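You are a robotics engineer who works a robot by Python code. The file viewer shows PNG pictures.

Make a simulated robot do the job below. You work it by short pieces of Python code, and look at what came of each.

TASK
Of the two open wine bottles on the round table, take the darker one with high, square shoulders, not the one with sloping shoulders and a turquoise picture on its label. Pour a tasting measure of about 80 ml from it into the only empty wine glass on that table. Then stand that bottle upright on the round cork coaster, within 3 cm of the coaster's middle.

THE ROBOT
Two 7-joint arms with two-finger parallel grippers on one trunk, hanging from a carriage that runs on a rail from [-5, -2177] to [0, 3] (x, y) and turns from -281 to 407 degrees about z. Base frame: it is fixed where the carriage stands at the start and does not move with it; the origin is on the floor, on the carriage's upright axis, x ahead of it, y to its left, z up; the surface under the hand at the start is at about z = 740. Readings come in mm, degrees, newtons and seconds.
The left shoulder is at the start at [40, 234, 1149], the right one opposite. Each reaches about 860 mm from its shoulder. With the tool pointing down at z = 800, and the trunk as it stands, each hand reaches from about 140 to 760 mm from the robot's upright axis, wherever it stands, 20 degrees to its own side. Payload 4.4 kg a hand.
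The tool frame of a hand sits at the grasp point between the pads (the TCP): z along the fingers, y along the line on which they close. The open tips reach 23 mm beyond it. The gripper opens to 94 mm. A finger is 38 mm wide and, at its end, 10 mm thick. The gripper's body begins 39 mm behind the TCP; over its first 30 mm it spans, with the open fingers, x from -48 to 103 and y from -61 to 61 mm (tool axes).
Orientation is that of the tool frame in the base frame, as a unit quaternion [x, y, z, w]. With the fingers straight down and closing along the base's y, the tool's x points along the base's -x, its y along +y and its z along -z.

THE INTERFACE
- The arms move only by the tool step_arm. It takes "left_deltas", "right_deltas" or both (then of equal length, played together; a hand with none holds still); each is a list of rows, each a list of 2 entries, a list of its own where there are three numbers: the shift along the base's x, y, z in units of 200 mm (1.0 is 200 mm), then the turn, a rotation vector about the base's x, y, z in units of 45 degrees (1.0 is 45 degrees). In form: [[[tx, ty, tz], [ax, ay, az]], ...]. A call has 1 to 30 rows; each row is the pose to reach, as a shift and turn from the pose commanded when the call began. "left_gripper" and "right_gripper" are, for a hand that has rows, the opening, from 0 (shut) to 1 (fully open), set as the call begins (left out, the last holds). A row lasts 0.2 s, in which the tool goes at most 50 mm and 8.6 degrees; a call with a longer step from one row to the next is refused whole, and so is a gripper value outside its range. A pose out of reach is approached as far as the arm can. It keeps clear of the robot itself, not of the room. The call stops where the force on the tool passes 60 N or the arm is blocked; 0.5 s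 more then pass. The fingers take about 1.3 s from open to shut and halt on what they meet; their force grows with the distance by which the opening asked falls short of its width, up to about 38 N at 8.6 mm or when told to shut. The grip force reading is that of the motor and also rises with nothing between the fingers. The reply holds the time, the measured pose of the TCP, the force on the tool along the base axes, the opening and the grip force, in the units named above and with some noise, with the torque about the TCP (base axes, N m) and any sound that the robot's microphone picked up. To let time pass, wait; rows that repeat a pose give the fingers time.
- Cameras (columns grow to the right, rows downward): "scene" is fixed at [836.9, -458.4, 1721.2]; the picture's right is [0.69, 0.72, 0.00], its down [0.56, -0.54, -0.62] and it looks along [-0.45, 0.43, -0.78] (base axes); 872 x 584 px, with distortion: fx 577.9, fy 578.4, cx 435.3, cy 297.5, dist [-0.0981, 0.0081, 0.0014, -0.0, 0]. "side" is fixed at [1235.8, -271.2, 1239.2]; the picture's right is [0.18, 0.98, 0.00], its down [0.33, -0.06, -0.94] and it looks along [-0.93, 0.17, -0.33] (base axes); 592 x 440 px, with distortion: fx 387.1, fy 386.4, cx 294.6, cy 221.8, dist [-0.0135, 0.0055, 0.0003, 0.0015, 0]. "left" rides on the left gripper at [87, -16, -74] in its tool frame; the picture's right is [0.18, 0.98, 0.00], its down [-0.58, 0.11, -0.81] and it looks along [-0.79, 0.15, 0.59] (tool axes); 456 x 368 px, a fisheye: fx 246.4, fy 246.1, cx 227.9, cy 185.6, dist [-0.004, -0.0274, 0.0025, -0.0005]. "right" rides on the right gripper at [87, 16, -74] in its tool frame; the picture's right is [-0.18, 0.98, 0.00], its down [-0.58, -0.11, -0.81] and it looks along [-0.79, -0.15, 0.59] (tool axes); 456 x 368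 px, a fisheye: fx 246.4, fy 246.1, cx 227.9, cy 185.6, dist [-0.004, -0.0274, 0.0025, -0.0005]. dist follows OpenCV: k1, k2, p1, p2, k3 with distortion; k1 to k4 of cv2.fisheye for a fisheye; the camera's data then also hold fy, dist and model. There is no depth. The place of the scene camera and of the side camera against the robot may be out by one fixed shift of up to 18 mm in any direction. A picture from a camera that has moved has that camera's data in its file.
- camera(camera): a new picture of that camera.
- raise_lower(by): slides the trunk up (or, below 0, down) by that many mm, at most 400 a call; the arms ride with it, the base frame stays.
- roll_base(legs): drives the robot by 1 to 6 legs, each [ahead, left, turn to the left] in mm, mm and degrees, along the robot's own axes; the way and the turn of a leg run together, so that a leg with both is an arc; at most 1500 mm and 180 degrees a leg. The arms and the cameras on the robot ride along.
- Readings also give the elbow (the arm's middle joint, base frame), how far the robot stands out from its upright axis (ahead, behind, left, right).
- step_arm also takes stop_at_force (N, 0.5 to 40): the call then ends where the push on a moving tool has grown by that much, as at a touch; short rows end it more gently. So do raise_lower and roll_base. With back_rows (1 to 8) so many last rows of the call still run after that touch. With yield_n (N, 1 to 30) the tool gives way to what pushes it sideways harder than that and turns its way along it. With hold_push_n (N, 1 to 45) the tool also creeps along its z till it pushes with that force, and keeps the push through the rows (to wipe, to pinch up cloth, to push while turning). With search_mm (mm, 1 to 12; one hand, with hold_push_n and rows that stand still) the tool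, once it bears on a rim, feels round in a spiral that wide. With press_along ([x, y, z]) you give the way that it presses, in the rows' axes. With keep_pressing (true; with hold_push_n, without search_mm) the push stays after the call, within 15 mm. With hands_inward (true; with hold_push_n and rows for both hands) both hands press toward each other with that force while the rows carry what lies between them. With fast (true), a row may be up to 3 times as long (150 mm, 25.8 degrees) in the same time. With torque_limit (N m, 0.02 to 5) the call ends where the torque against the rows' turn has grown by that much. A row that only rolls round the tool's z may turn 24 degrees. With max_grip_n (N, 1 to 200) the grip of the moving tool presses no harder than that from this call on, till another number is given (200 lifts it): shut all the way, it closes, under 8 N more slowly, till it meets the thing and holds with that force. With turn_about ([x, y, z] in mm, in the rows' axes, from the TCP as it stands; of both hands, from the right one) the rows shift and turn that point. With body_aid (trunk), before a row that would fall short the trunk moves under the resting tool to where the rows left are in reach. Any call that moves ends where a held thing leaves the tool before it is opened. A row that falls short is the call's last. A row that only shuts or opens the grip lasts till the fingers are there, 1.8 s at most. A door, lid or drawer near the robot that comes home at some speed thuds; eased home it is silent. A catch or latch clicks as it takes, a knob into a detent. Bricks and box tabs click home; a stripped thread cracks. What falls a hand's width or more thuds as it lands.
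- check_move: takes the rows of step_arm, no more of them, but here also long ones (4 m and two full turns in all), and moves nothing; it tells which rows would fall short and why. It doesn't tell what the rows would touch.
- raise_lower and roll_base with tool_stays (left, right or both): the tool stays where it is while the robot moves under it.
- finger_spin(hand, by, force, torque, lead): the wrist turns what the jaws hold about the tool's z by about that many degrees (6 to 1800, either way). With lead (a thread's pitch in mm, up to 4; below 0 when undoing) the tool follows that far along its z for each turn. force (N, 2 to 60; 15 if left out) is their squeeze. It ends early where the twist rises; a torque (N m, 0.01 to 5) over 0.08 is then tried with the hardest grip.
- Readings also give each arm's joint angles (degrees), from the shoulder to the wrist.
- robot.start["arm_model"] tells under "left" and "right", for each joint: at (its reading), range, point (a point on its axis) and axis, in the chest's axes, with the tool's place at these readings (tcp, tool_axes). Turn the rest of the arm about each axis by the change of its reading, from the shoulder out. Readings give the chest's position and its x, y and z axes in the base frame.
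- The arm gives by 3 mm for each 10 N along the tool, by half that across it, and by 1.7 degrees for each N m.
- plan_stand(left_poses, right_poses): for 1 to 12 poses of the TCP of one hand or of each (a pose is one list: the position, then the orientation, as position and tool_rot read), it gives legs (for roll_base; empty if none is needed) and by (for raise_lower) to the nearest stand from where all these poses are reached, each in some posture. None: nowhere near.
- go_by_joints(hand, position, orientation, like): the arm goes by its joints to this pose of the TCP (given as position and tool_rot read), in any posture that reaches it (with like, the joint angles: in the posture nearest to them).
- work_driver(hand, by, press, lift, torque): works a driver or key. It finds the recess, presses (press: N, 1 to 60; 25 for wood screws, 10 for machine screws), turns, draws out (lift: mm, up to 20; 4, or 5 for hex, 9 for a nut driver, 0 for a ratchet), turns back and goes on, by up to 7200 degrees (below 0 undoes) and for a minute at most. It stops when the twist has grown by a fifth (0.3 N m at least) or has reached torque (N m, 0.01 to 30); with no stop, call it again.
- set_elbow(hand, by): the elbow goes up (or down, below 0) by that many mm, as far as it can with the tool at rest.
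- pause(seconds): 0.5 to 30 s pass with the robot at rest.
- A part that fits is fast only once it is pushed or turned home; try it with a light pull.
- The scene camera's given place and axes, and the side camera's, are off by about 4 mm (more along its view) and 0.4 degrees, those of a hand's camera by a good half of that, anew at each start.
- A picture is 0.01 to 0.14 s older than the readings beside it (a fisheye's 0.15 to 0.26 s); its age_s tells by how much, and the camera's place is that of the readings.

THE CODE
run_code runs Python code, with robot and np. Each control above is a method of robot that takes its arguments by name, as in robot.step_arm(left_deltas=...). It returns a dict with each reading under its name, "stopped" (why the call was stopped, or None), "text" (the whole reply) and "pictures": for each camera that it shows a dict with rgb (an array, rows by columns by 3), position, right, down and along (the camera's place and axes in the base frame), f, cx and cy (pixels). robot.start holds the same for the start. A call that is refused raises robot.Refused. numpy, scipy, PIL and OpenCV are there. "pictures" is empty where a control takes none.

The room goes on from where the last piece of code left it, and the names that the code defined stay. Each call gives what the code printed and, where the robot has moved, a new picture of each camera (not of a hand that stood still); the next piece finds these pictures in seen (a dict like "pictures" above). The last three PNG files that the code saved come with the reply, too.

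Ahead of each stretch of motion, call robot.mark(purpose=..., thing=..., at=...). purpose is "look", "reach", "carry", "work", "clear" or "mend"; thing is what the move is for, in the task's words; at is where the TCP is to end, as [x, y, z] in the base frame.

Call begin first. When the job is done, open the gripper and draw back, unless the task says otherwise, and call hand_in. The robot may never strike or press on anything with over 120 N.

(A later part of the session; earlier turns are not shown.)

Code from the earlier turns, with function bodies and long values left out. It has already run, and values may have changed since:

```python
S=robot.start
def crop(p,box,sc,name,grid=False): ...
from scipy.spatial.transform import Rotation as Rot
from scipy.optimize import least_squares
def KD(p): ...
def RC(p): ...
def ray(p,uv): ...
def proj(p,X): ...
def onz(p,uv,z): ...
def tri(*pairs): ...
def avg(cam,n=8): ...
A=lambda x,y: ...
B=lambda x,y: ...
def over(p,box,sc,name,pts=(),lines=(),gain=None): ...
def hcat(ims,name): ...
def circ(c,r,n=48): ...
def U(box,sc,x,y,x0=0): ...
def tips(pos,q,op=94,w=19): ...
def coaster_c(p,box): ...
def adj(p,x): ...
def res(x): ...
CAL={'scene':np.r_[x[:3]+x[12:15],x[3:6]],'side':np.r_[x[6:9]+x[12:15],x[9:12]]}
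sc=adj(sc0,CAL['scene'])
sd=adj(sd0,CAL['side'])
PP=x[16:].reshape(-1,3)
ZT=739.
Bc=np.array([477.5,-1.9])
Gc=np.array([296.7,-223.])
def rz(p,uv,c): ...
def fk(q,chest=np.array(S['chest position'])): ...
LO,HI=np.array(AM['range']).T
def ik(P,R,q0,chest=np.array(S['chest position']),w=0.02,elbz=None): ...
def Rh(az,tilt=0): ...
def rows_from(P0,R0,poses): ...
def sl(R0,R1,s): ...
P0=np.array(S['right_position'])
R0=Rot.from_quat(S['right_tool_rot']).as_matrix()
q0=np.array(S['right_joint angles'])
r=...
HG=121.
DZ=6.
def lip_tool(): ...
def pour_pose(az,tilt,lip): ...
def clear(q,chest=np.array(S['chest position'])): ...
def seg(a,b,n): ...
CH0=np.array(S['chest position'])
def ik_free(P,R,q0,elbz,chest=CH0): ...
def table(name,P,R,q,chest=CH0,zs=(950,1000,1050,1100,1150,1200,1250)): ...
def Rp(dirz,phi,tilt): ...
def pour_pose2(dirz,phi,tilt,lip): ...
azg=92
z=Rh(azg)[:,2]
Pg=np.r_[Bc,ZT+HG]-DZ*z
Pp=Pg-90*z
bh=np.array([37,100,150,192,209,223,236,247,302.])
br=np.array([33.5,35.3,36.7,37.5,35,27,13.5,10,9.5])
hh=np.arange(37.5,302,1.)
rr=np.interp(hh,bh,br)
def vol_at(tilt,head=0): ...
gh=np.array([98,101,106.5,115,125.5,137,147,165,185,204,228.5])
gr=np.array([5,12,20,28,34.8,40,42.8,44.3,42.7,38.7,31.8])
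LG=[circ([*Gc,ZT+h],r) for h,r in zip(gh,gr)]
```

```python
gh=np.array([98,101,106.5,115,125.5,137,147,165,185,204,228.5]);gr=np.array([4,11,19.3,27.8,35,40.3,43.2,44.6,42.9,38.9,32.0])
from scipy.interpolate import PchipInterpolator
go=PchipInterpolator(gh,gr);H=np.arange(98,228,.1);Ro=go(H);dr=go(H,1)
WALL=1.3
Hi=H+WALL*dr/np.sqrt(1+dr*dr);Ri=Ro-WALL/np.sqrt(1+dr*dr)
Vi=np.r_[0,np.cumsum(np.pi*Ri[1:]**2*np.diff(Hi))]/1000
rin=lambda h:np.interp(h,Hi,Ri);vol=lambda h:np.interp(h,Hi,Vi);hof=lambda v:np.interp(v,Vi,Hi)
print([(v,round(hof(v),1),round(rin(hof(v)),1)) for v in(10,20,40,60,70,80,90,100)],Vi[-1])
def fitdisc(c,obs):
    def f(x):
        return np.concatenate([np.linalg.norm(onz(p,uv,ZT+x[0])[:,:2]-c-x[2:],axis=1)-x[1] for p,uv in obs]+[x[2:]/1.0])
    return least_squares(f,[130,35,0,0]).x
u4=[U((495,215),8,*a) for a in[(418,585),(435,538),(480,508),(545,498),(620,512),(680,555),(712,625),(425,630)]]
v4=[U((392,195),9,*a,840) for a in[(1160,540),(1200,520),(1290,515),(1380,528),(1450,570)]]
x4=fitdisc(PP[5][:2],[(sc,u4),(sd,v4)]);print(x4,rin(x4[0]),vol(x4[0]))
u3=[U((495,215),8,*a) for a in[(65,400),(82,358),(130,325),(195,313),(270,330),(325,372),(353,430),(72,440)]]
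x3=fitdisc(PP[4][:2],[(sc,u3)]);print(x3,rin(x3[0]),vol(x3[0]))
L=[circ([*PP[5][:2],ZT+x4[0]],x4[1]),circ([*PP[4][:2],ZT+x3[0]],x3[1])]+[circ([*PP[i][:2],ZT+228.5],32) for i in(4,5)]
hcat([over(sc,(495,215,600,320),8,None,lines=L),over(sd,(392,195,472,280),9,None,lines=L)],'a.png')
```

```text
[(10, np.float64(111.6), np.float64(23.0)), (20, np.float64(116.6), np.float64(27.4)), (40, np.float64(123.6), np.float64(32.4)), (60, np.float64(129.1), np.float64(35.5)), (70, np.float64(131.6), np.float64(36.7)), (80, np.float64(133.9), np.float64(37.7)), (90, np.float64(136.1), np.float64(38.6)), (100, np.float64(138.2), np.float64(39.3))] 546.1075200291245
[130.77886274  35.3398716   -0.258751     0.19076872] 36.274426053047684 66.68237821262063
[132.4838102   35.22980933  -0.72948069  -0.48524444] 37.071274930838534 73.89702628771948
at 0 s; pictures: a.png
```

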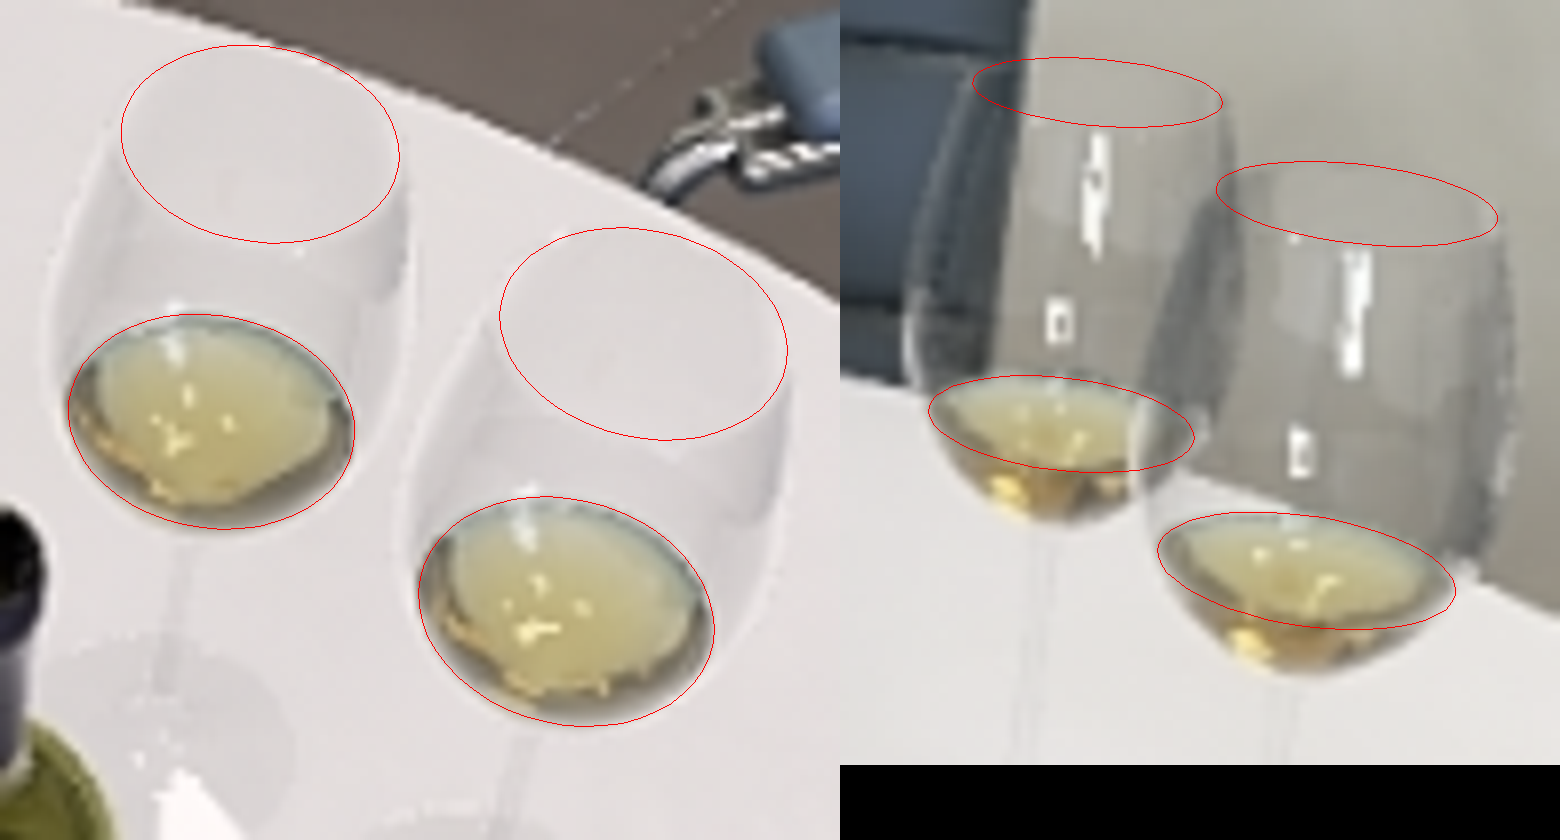

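```python
rs=[robot.camera(camera='side') for i in range(3)]
print([k for k in rs[0]])
CP=P0.copy();CR=R0.copy();last=S
def show(r):
    print('t',r['t'],'stop',r['stopped'],'pos',r['right_position'],'cmd',CP.round(1),'roterr',np.degrees(Rot.from_matrix(Rot.from_quat(r['right_tool_rot']).as_matrix()@CR.T).as_rotvec()).round(2))
    print('  F',r['right_force'],'T',r['right_wrist_torque'],'open',r['right_opening'],r['right_gripper_force'],'q',r['right_joint angles'],'elb',r['right_elbow'],'chest',r['chest position'])
def play(poses,quiet=False,**kw):
    global CP,CR,last
    r=robot.step_arm(right_deltas=rows_from(CP,CR,poses),**kw)
    if r['stopped']: CP=np.array(r['right_position']);CR=Rot.from_quat(r['right_tool_rot']).as_matrix();print(r['text'])
    else: CP,CR=np.array(poses[-1][0],float),poses[-1][1]
    last=r
    if not quiet:show(r)
    return r
def ease(n,a=.25,b=None):
    b=a if b is None else b
    t=(np.arange(1000)+.5)/1000;v=np.minimum(1,np.minimum(t/max(a,1e-6),(1-t)/max(b,1e-6)));s=np.r_[0,np.cumsum(v)];s/=s[-1]
    return np.interp(np.arange(1,n+1)/n,np.linspace(0,1,1001),s)
def bez(pts,s):
    pts=np.array(pts,float);t=np.linspace(0,1,400)[:,None]
    from math import comb
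    n=len(pts)-1;C=sum(comb(n,i)*t**i*(1-t)**(n-i)*pts[i] for i in range(n+1));L=np.r_[0,np.cumsum(np.linalg.norm(np.diff(C,axis=0),axis=1))];L/=L[-1]
    return np.array([np.interp(s,L,C[:,k]) for k in range(3)]).T
def steps(poses):
    ps=[(CP,CR)]+list(poses)
    return max(np.linalg.norm(a[0]-b[0]) for a,b in zip(ps[:-1],ps[1:])).round(1),max(np.degrees(Rot.from_matrix(a[1]@b[1].T).magnitude()) for a,b in zip(ps[:-1],ps[1:])).round(1)
azg=96
zg=Rh(azg)[:,2];Pg=np.r_[Bc,ZT+HG]-DZ*zg
Pm=Pg-165*zg+[0,0,105]
s=ease(19,.2);poses=list(zip(bez([P0,[490,-290,1130],Pm],s),sl(R0,Rh(azg),s)))
print(steps(poses),Pm)
robot.mark(purpose='reach',thing='the darker wine bottle with square shoulders',at=Pg.round(1).tolist())
r=play(poses,right_gripper=1.0)
```

```text
['stopped', 'text', 'taken', 'pictures']
(np.float64(25.4), np.float64(7.7)) [ 495.37436722 -171.96324411  965.        ]
t 4.3 stop None pos [493.5, -171.4, 963.9] cmd [ 495.4 -172.   965. ] roterr [ 0.05  0.17 -0.09]
  F [0.5, -0.2, 0.0] T [0.01, -0.01, 0.01] open 94.2 0.2 q [79.6, 54.2, -105.5, 96.2, 8.1, 54.8, -118.4] elb [279.3, -523.2, 1098.9] chest [1.1, -0.5, 1147.1]
at 4 s; pictures: scene, right, side
```

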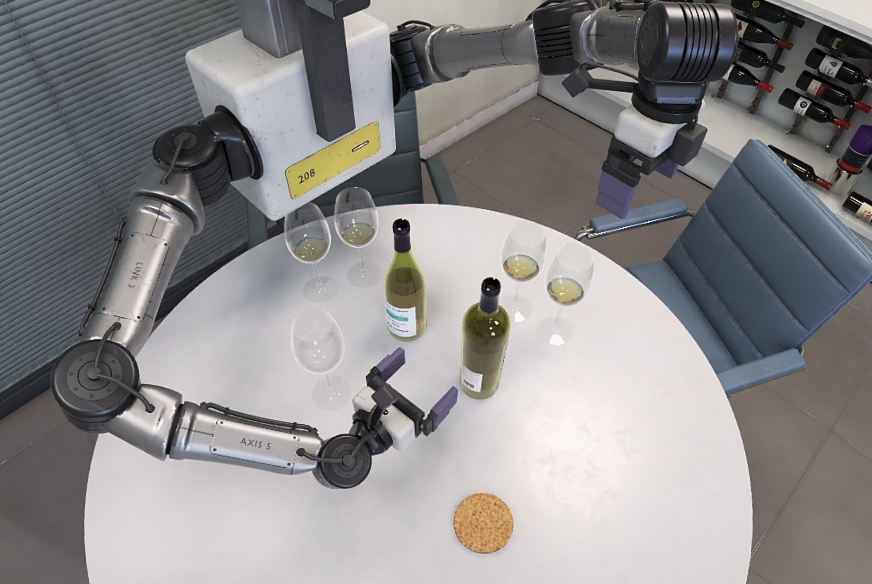

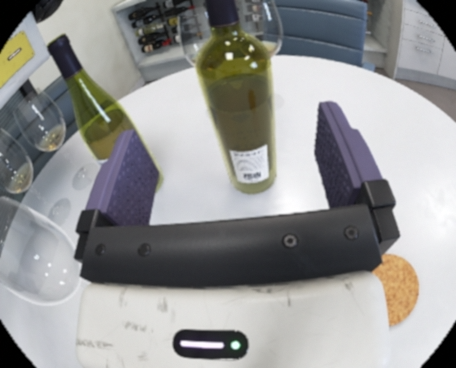

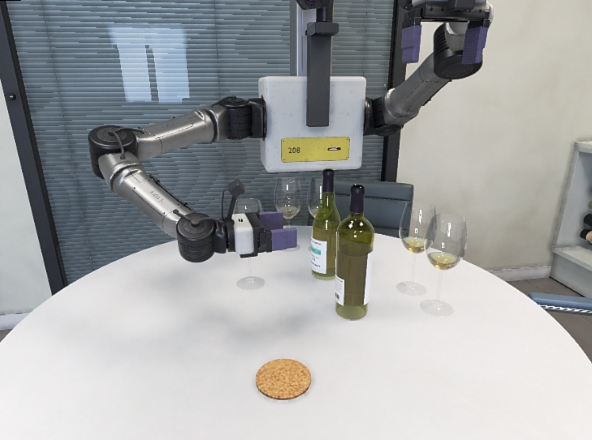

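```python
r1=avg('right',4);sc1=adj(avg('scene',4),CAL['scene']);sd1=adj(avg('side',4),CAL['side'])
LB=[circ([*Bc,ZT+h],r_) for h,r_ in[(2,36),(60,38.3),(121,39.7),(193,41),(247,14.5)]]+[circ([*Gc,ZT+h],r_) for h,r_ in[(228.5,32),(165,44.6),(115,28)]]+[circ(PP[6],50)]
T=tips(last['right_position'],last['right_tool_rot'])
over(r1,(0,0,456,368),3,'a.png',lines=LB+T)
hcat([over(sc1,(350,330,480,450),6,None,lines=T),over(sd1,(220,175,320,270),7,None,lines=T)],'b.png')
over(r1,(170,0,310,210),5,'c.png',lines=LB)
```

```text
at 4 s; pictures: a.png, b.png, c.png
```

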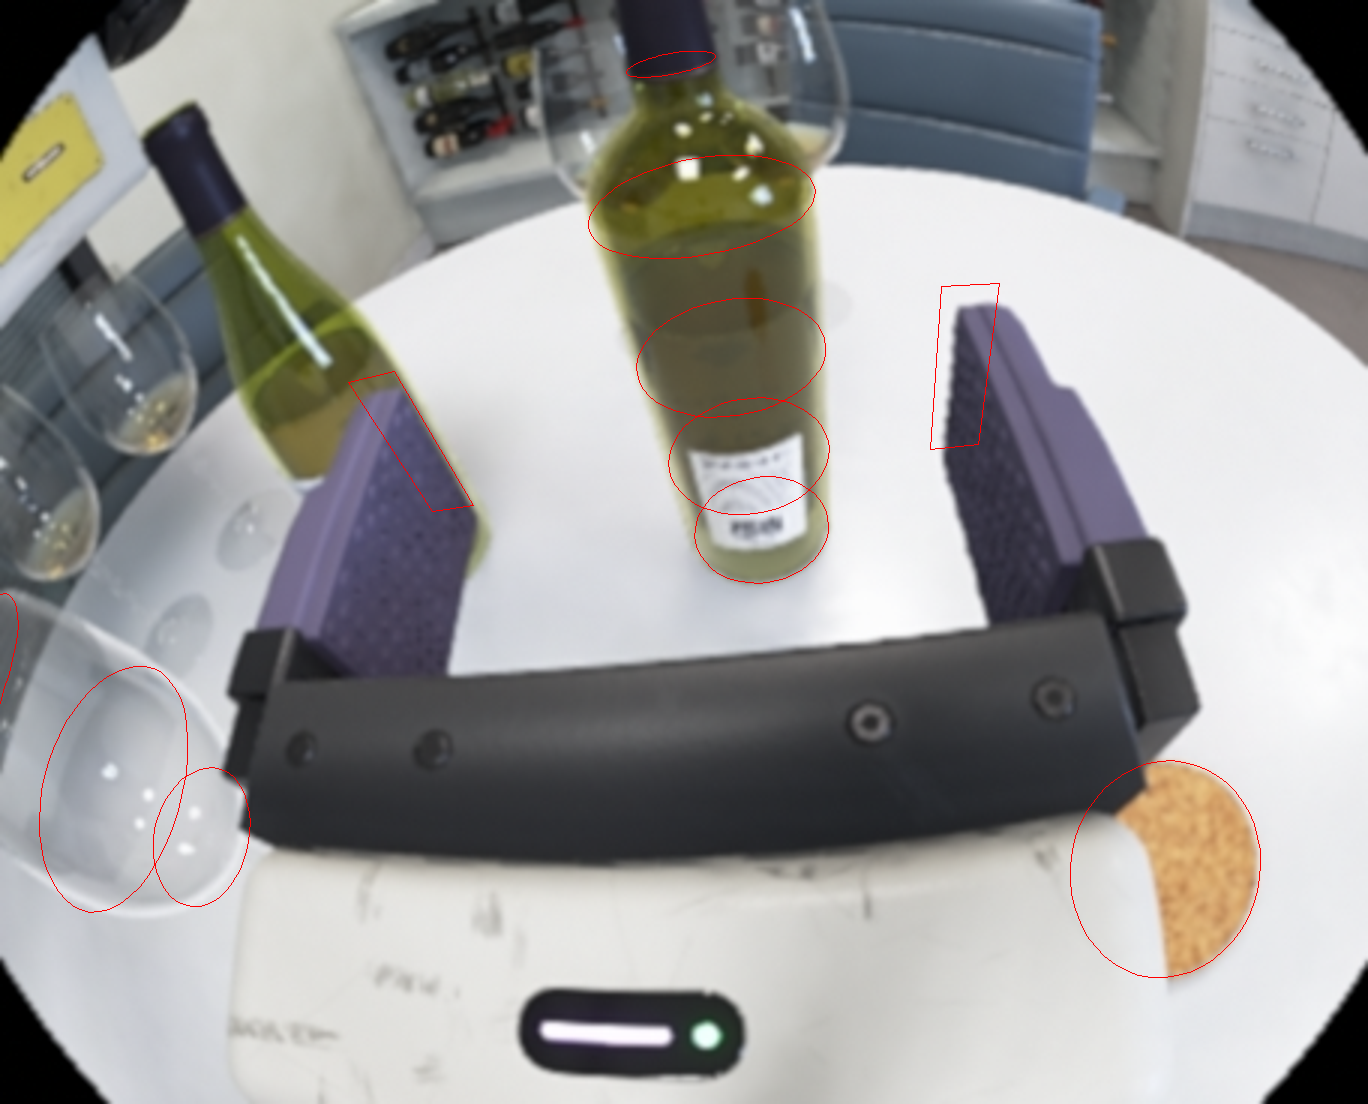

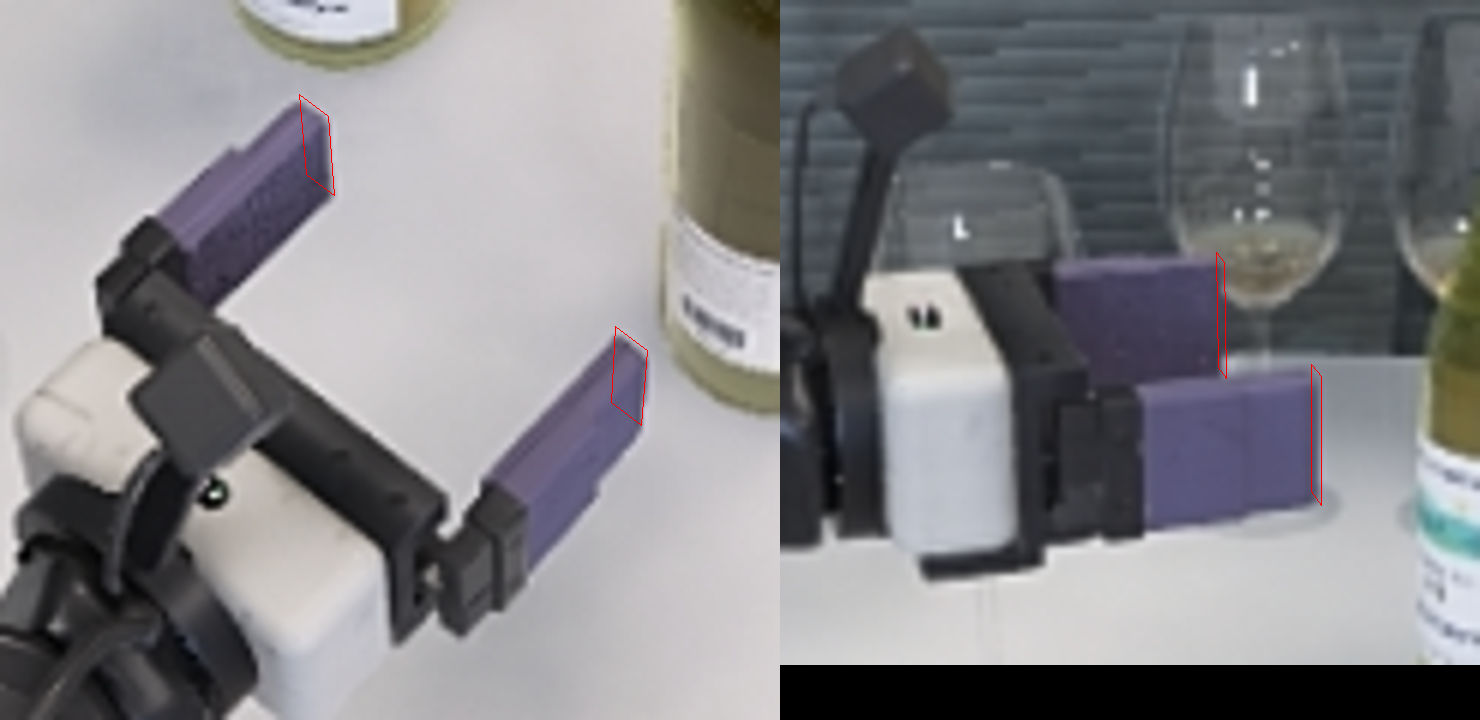

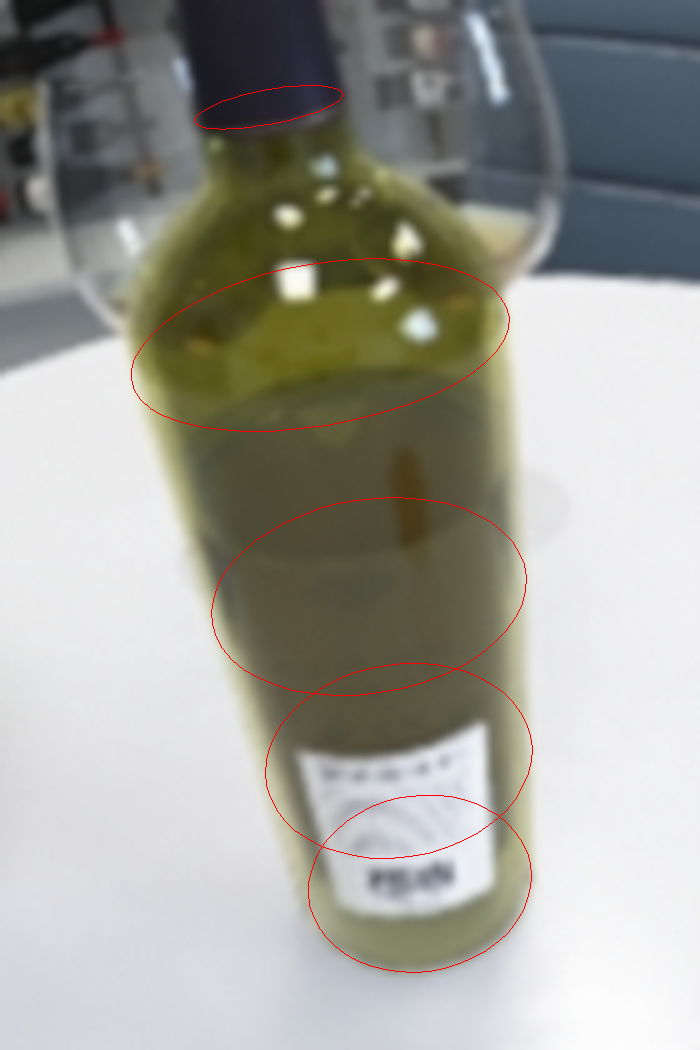

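```python
CP=np.array([494.2,-171.8,964.2]);Bc=np.array([477.1,-1.5]);DZ=5.
Pg=np.r_[Bc,ZT+HG]-DZ*zg
s=ease(13,.2,.55);pts=bez([CP,Pg-140*zg+[0,0,30],Pg-120*zg,Pg-80*zg,Pg],s);poses=[(p,Rh(azg)) for p in pts]
print(steps(poses));print(((pts-Pg)@Rh(azg)).round(1))
r=play(poses)
if not r['stopped'] and np.linalg.norm(r['right_force'])<2.5:
    r=play([(CP,CR)],right_gripper=0.0)
```

```text
(np.float64(27.1), np.float64(0.0))
[[  99.3   -0.7 -164.4]
 [  84.6   -0.6 -158.9]
 [  61.3   -0.4 -149. ]
 [  37.8   -0.2 -135.6]
 [  18.2   -0.1 -116.9]
 [   6.6   -0.   -92.6]
 [   2.    -0.   -68.3]
 [   0.6   -0.   -47.5]
 [   0.1   -0.   -30.4]
 [   0.    -0.   -17.1]
 [   0.    -0.    -7.6]
 [   0.    -0.    -1.9]
 [   0.     0.     0. ]]
t 7.3 stop None pos [477.9, -6.3, 859.3] cmd [477.6  -6.5 860. ] roterr [-0.12  0.11  0.07]
  F [0.3, 0.7, 0.0] T [-0.03, -0.02, 0.03] open 94.2 0.0 q [66.1, 33.0, -103.0, 89.0, 11.9, 40.5, -131.0] elb [336.1, -411.2, 1011.9] chest [0.9, 0.5, 1149.3]
t 8.6 stop None pos [477.4, -5.8, 860.3] cmd [477.6  -6.5 860. ] roterr [ 0.07 -0.17  0.25]
  F [-3.2, -0.3, 1.1] T [0.0, 0.02, -0.01] open 79.3 38.3 q [66.0, 33.0, -103.0, 89.0, 11.8, 40.7, -131.0] elb [336.1, -411.2, 1011.9] chest [0.4, 0.5, 1149.3]
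at 9 s; pictures: scene, right, side
```

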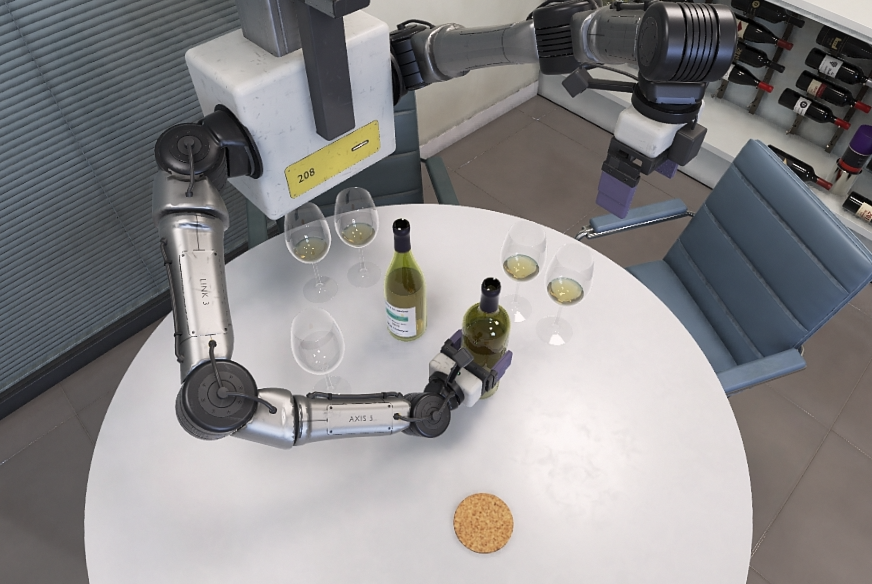

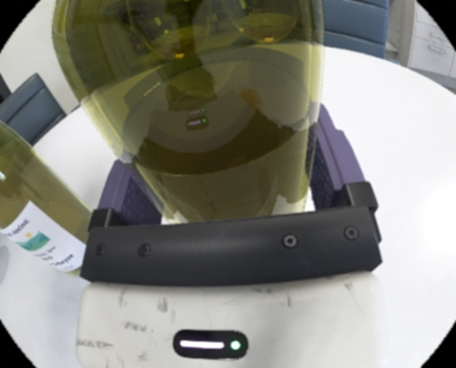

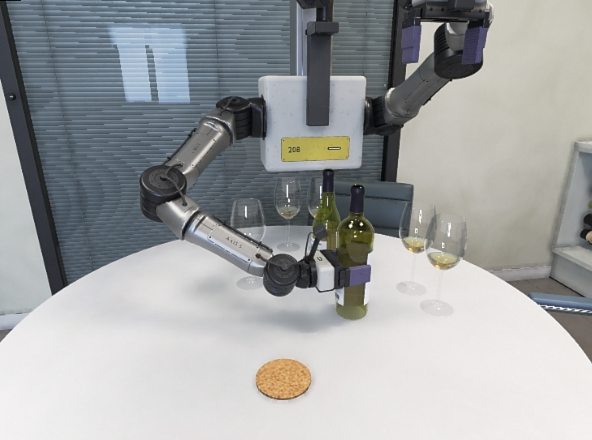

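```python
r2=avg('right',6);sc2=adj(avg('scene',4),CAL['scene']);sd2=adj(avg('side',4),CAL['side']);grasp_r=last
DIR,PHI=128,42
Pq,Rq=pour_pose2(DIR,PHI,86,[*Gc,985]);print(Pq)
Pu=Pq+[12,10,-15]
s=ease(17,.3,.3);pts=bez([CP,CP+[0,0,70],CP+[15,-40,90],[500,-260,955],Pu],s)
poses=list(zip(pts,sl(CR,Rp(DIR,PHI,0),s)))
print(steps(poses));print(pts.round())
robot.mark(purpose='carry',thing='the darker wine bottle, to the empty wine glass',at=Pu.round(1).tolist())
r=play(poses+[poses[-1]]*4);print(r['text'])
```

```text
[ 405.59428722 -368.41366814  987.68235004]
(np.float64(34.6), np.float64(1.3))
[[ 478.   -7.  863.]
 [ 478.   -7.  874.]
 [ 479.  -11.  890.]
 [ 481.  -24.  910.]
 [ 484.  -49.  926.]
 [ 485.  -82.  937.]
 [ 485. -116.  944.]
 [ 483. -150.  949.]
 [ 480. -184.  953.]
 [ 474. -218.  956.]
 [ 467. -252.  960.]
 [ 457. -285.  963.]
 [ 446. -313.  966.]
 [ 435. -334.  969.]
 [ 426. -348.  971.]
 [ 420. -356.  972.]
 [ 418. -358.  973.]]
t 13.2 stop None pos [418.1, -357.8, 972.9] cmd [ 417.6 -358.4  972.7] roterr [ 0.23 -0.02 -0.1 ]
  F [-0.5, 0.2, -11.4] T [-0.06, 0.02, 0.01] open 79.4 38.3 q [75.5, 82.8, -103.6, 103.4, 7.3, 61.1, -121.0] elb [113.8, -602.0, 1122.4] chest [-0.2, 1.2, 1148.4]
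t: 13.2
left_position: [615.3, 76.8, 1296.2]
left_tool_rot: [0.0, 1.0, 0.0, -0.001]
left_force: [0.1, -0.3, -0.8]
left_mean force: [0.11, 0.06, 0.1]
left_wrist_torque: [0.02, 0.02, 0.02]
left_opening: 93.9
left_gripper_force: 0.0
left_joint angles: [115.5, 6.8, -82.3, 44.4, 101.2, -115.2, 41.8]
left_elbow: [376.8, 247.4, 1312.2]
right_position: [418.1, -357.8, 972.9]
right_tool_rot: [0.541, 0.453, 0.543, -0.455]
right_force: [-0.5, 0.2, -11.4]
right_mean force: [0.0, 0.13, -10.45]
right_wrist_torque: [-0.06, 0.02, 0.01]
right_opening: 79.4
right_gripper_force: 38.3
right_joint angles: [75.5, 82.8, -103.6, 103.4, 7.3, 61.1, -121.0]
right_elbow: [113.8, -602.0, 1122.4]
right joints allow a turn about the tool's z of: [300.0, -50.0]
trunk travel left (down, up): [-286.0, 484.0]
robot x, y, heading: [1.8, 2.8, 0.1]
stands out: [670.0, 94.0, 324.0, 667.0]
chest position: [-0.2, 1.2, 1148.4]
chest axes: [[1.0, 0.0, -0.0005], [0.0, 1.0, 0.0004], [0.0005, -0.0004, 1.0]]
at 13 s; pictures: scene, right, side
```

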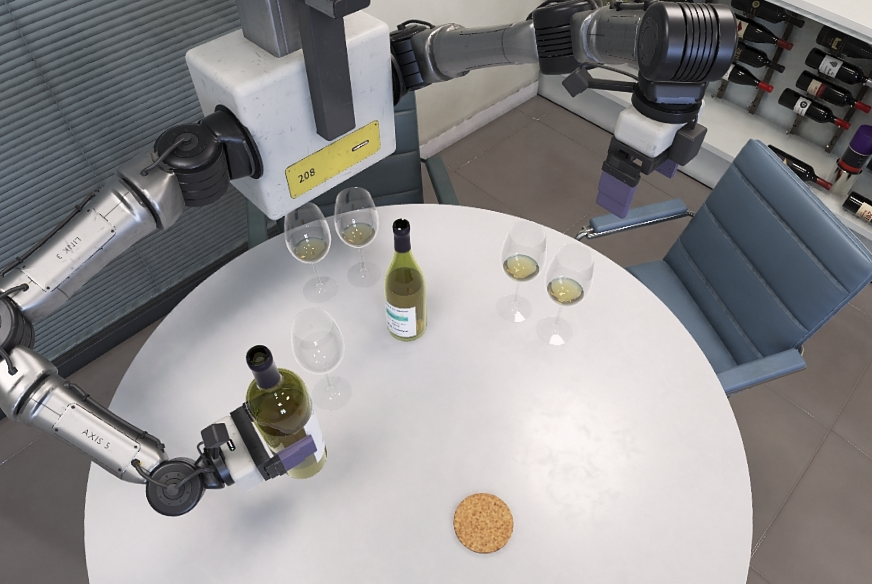

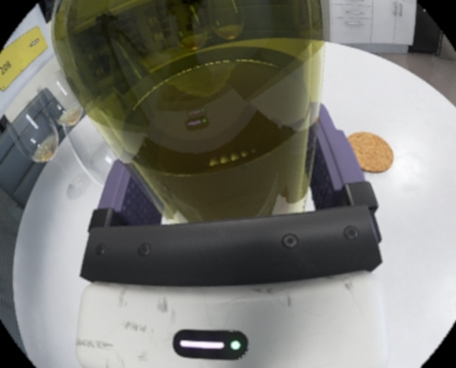

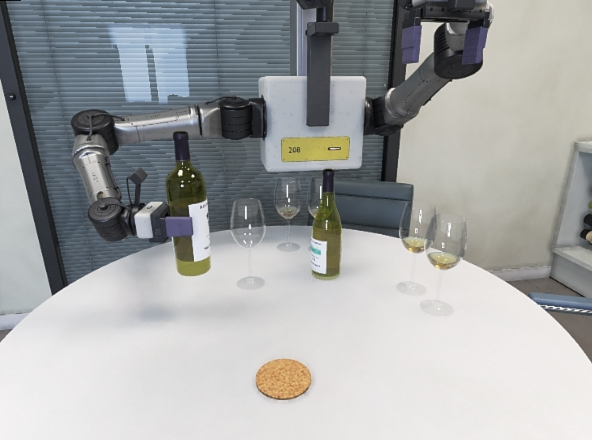

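```python
up_r=last
r3=avg('right',6);sc3=adj(avg('scene',6),CAL['scene']);sd3=adj(avg('side',6),CAL['side'])
def bcirc(P,R,h,rad,off=None):
    t=np.linspace(0,2*np.pi,49);o=np.array([0,0,DZ]) if off is None else off
    return np.array(P)+(np.c_[0*t+h-HG,rad*np.cos(t),rad*np.sin(t)]+o)@R.T
def meas(r): return np.array(r['right_position']),Rot.from_quat(r['right_tool_rot']).as_matrix()
P,R=meas(last)
L=[bcirc(P,R,h,a) for h,a in[(2,36),(37,34),(158,37),(247,14.5),(302,13)]]
hcat([over(sc3,(235,335,340,485),7,None,lines=L,gain=(0,200)),over(sd3,(155,125,225,282),7,None,lines=L,gain=(0,200))],'a.png')
over(r3,(40,0,350,240),4,'b.png',lines=L[2:3],gain=(0,160))
hcat([over(sc3,(235,335,340,485),7,None,gain=(0,150)),over(sd3,(155,125,225,282),7,None,gain=(0,150))],'c.png')
```

```text
at 13 s; pictures: a.png, b.png, c.png
```

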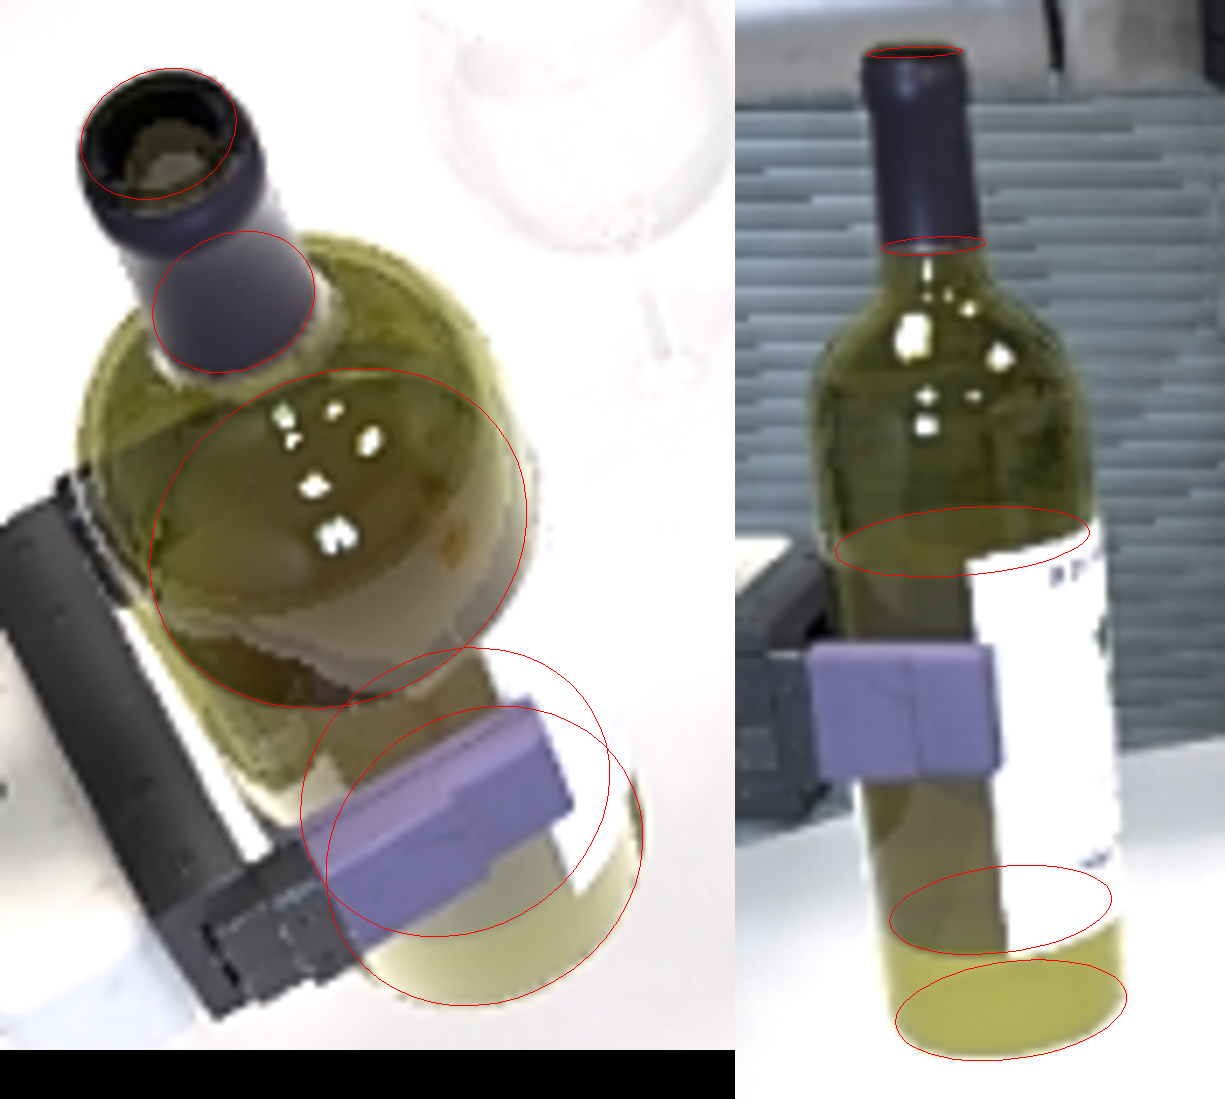

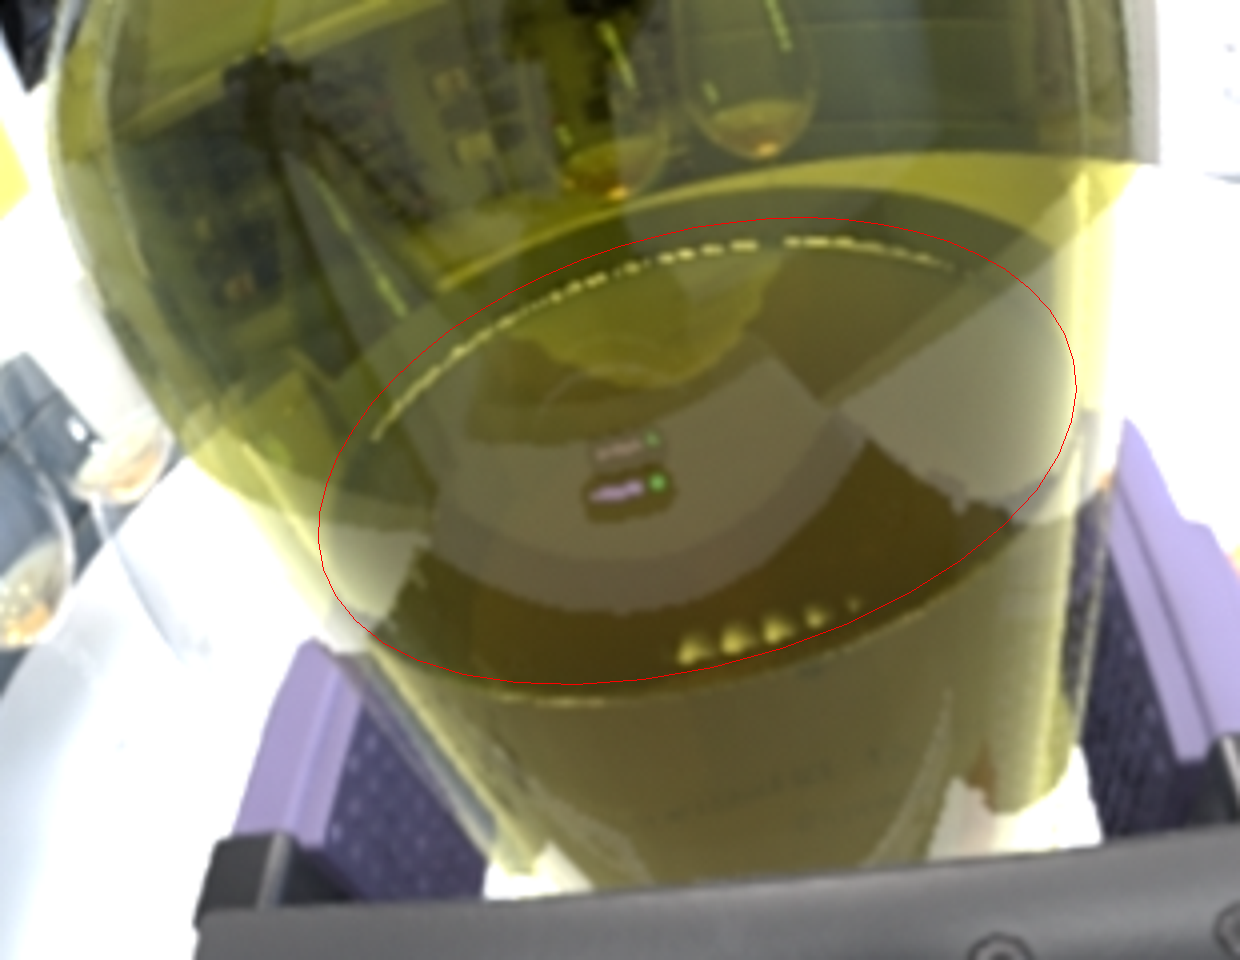

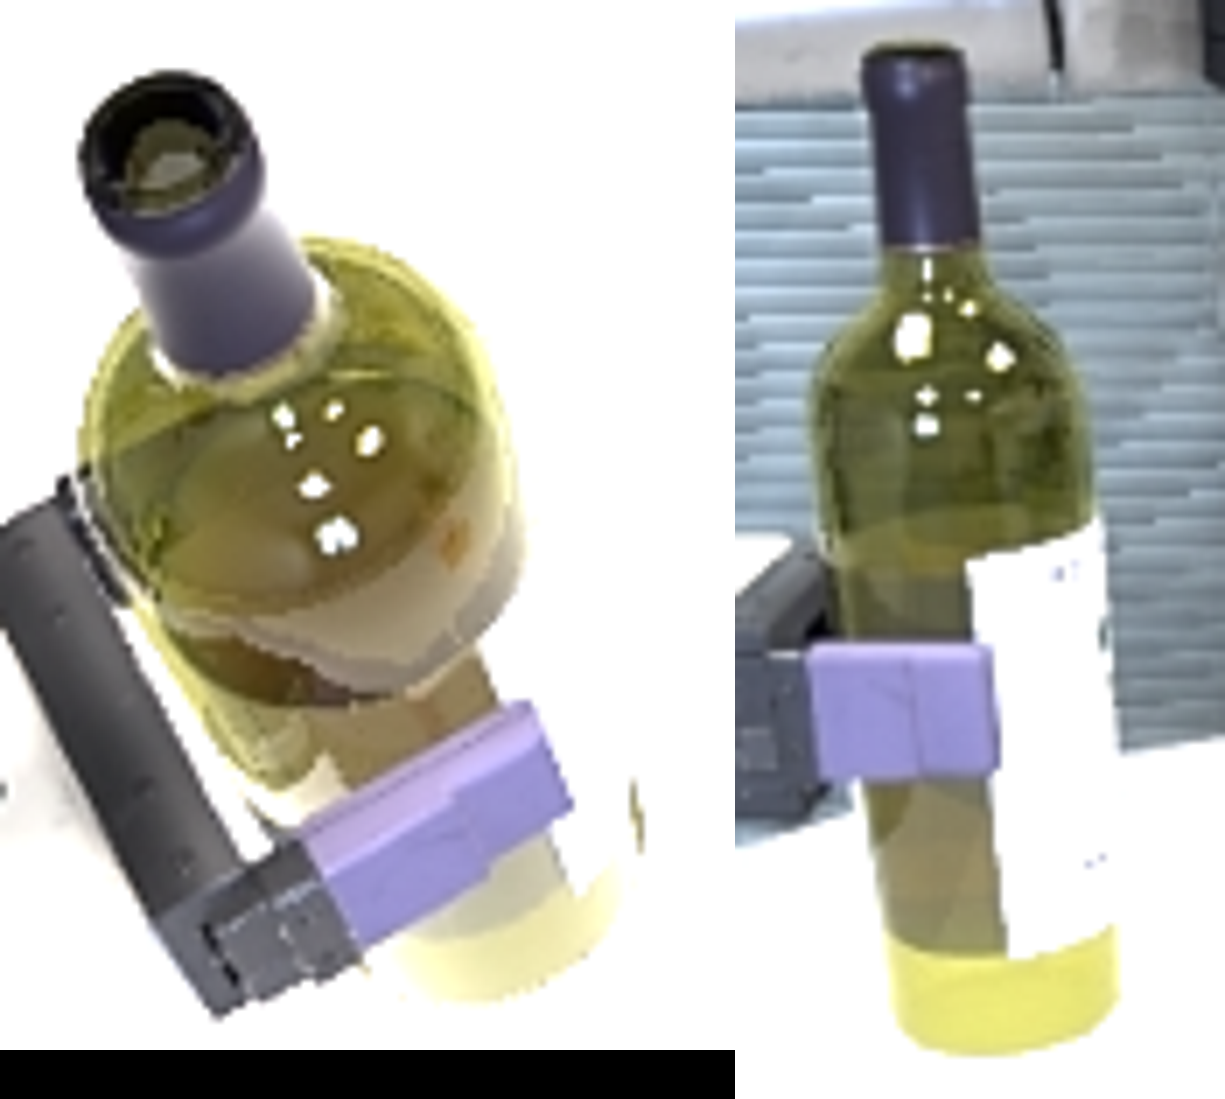

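```python
br=np.array([35.3,37,38.3,39,36.5,28.5,14,10.5,10]);rr=np.interp(hh,bh,br)
V0=(np.pi*rr[hh<158]**2).sum()/1000;print(V0,[(t,round(vol_at(t))) for t in range(80,90)])
dv=np.array([np.cos(np.radians(DIR)),np.sin(np.radians(DIR)),0])
LIP=np.r_[Gc,983.]-5*dv
def pp(t): return pour_pose2(DIR,PHI,t,LIP+[0,0,1.6*max(0,84-t)])
Pe,Re=pp(77);print(Pe)
s=ease(21,.2,.55)
poses=[(CP+(Pe-CP)*k,Rp(DIR,PHI,77*k)) for k in s];print(steps(poses))
oh=np.array([0,60,121,193,209,223,236,247,285,294,302.]);orr=np.array([37,38.3,39.7,41.3,39,31,17,14.5,13.5,15,14])
gpts=np.vstack([circ([*Gc,ZT+h],go(h)) for h in np.linspace(100,228.5,20)])
from scipy.spatial import cKDTree
gt=cKDTree(gpts)
def gclear(P,R):
    X=np.vstack([bcirc(P,R,h,np.interp(h,oh,orr)) for h in np.arange(0,303,3.)]);return gt.query(X)[0].min().round(1)
print([gclear(*p) for p in poses],[gclear(*pp(t)) for t in(80,84,88,90)])
print(robot.check_move(right_deltas=rows_from(CP,CR,poses+[pp(t) for t in(80,84,88,92)]))['text'])
robot.mark(purpose='work',thing='the darker wine bottle: pour about 80 ml into the empty wine glass',at=pp(87)[0].round(1).tolist())
if min(gclear(*p) for p in poses)>10: r=play(poses)
```

```text
518.3758901146148 [(80, 676), (81, 643), (82, 607), (83, 569), (84, 528), (85, 487), (86, 445), (87, 402), (88, 360), (89, 318)]
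[ 407.55421524 -370.92226162  968.4362041 ]
(np.float64(1.3), np.float64(5.9))
[np.float64(96.5), np.float64(98.7), np.float64(101.3), np.float64(103.0), np.float64(101.2), np.float64(96.1), np.float64(89.5), np.float64(82.4), np.float64(75.1), np.float64(67.6), np.float64(61.3), np.float64(56.3), np.float64(51.3), np.float64(47.8), np.float64(41.4), np.float64(34.4), np.float64(28.6), np.float64(24.0), np.float64(20.8), np.float64(18.8), np.float64(18.1)] [np.float64(15.1), np.float64(10.9), np.float64(12.9), np.float64(13.9)]
every row is in reach
t 17.8 stop None pos [408.4, -371.2, 969.0] cmd [ 407.6 -370.9  968.4] roterr [ 0.1   0.07 -0.17]
  F [-0.8, -0.3, -10.4] T [0.1, 0.2, 0.03] open 79.3 38.1 q [79.7, 94.0, -94.0, 125.8, -73.6, 32.4, -104.6] elb [45.1, -610.6, 1145.4] chest [-0.2, 1.2, 1148.4]
at 18 s; pictures: scene, right, side
```

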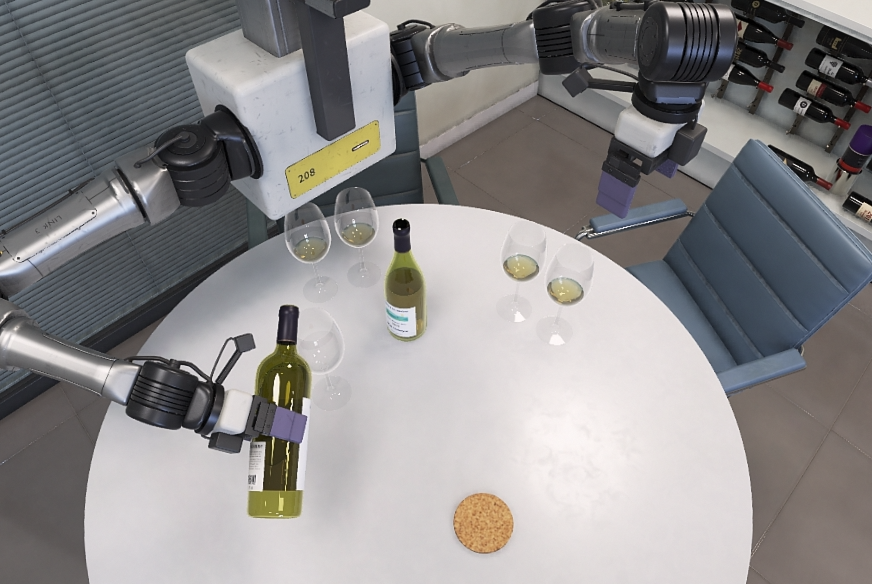

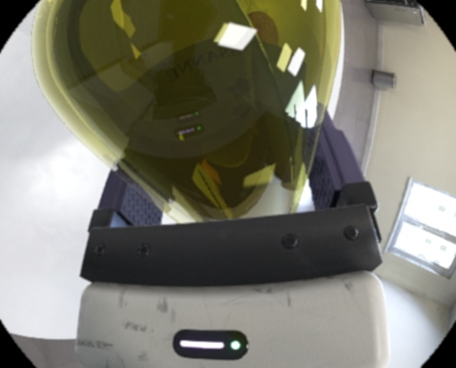

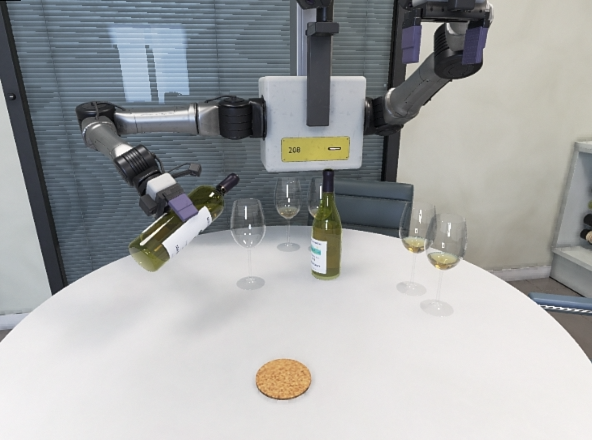

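```python
r4=avg('right',3);sc4=adj(avg('scene',4),CAL['scene']);sd4=adj(avg('side',4),CAL['side'])
P,R=meas(last)
L=[bcirc(P,R,h,a) for h,a in[(2,36),(37,34),(247,14.5),(302,13)]]+[circ([*Gc,967.5],32)]
hcat([over(sc4,(220,295,360,525),5,None,lines=L),over(sd4,(120,150,275,280),6,None,lines=L)],'a.png')
hcat([over(sc4,(220,295,360,525),5,None),over(sd4,(120,150,275,280),6,None)],'b.png')
hcat([over(r3,(20,0,370,240),2,None),over(r4,(20,0,370,240),2,None)],'c.png')
print(robot.camera(camera='side')['text'])
```

```text
taken
at 18 s; pictures: a.png, b.png, c.png
```

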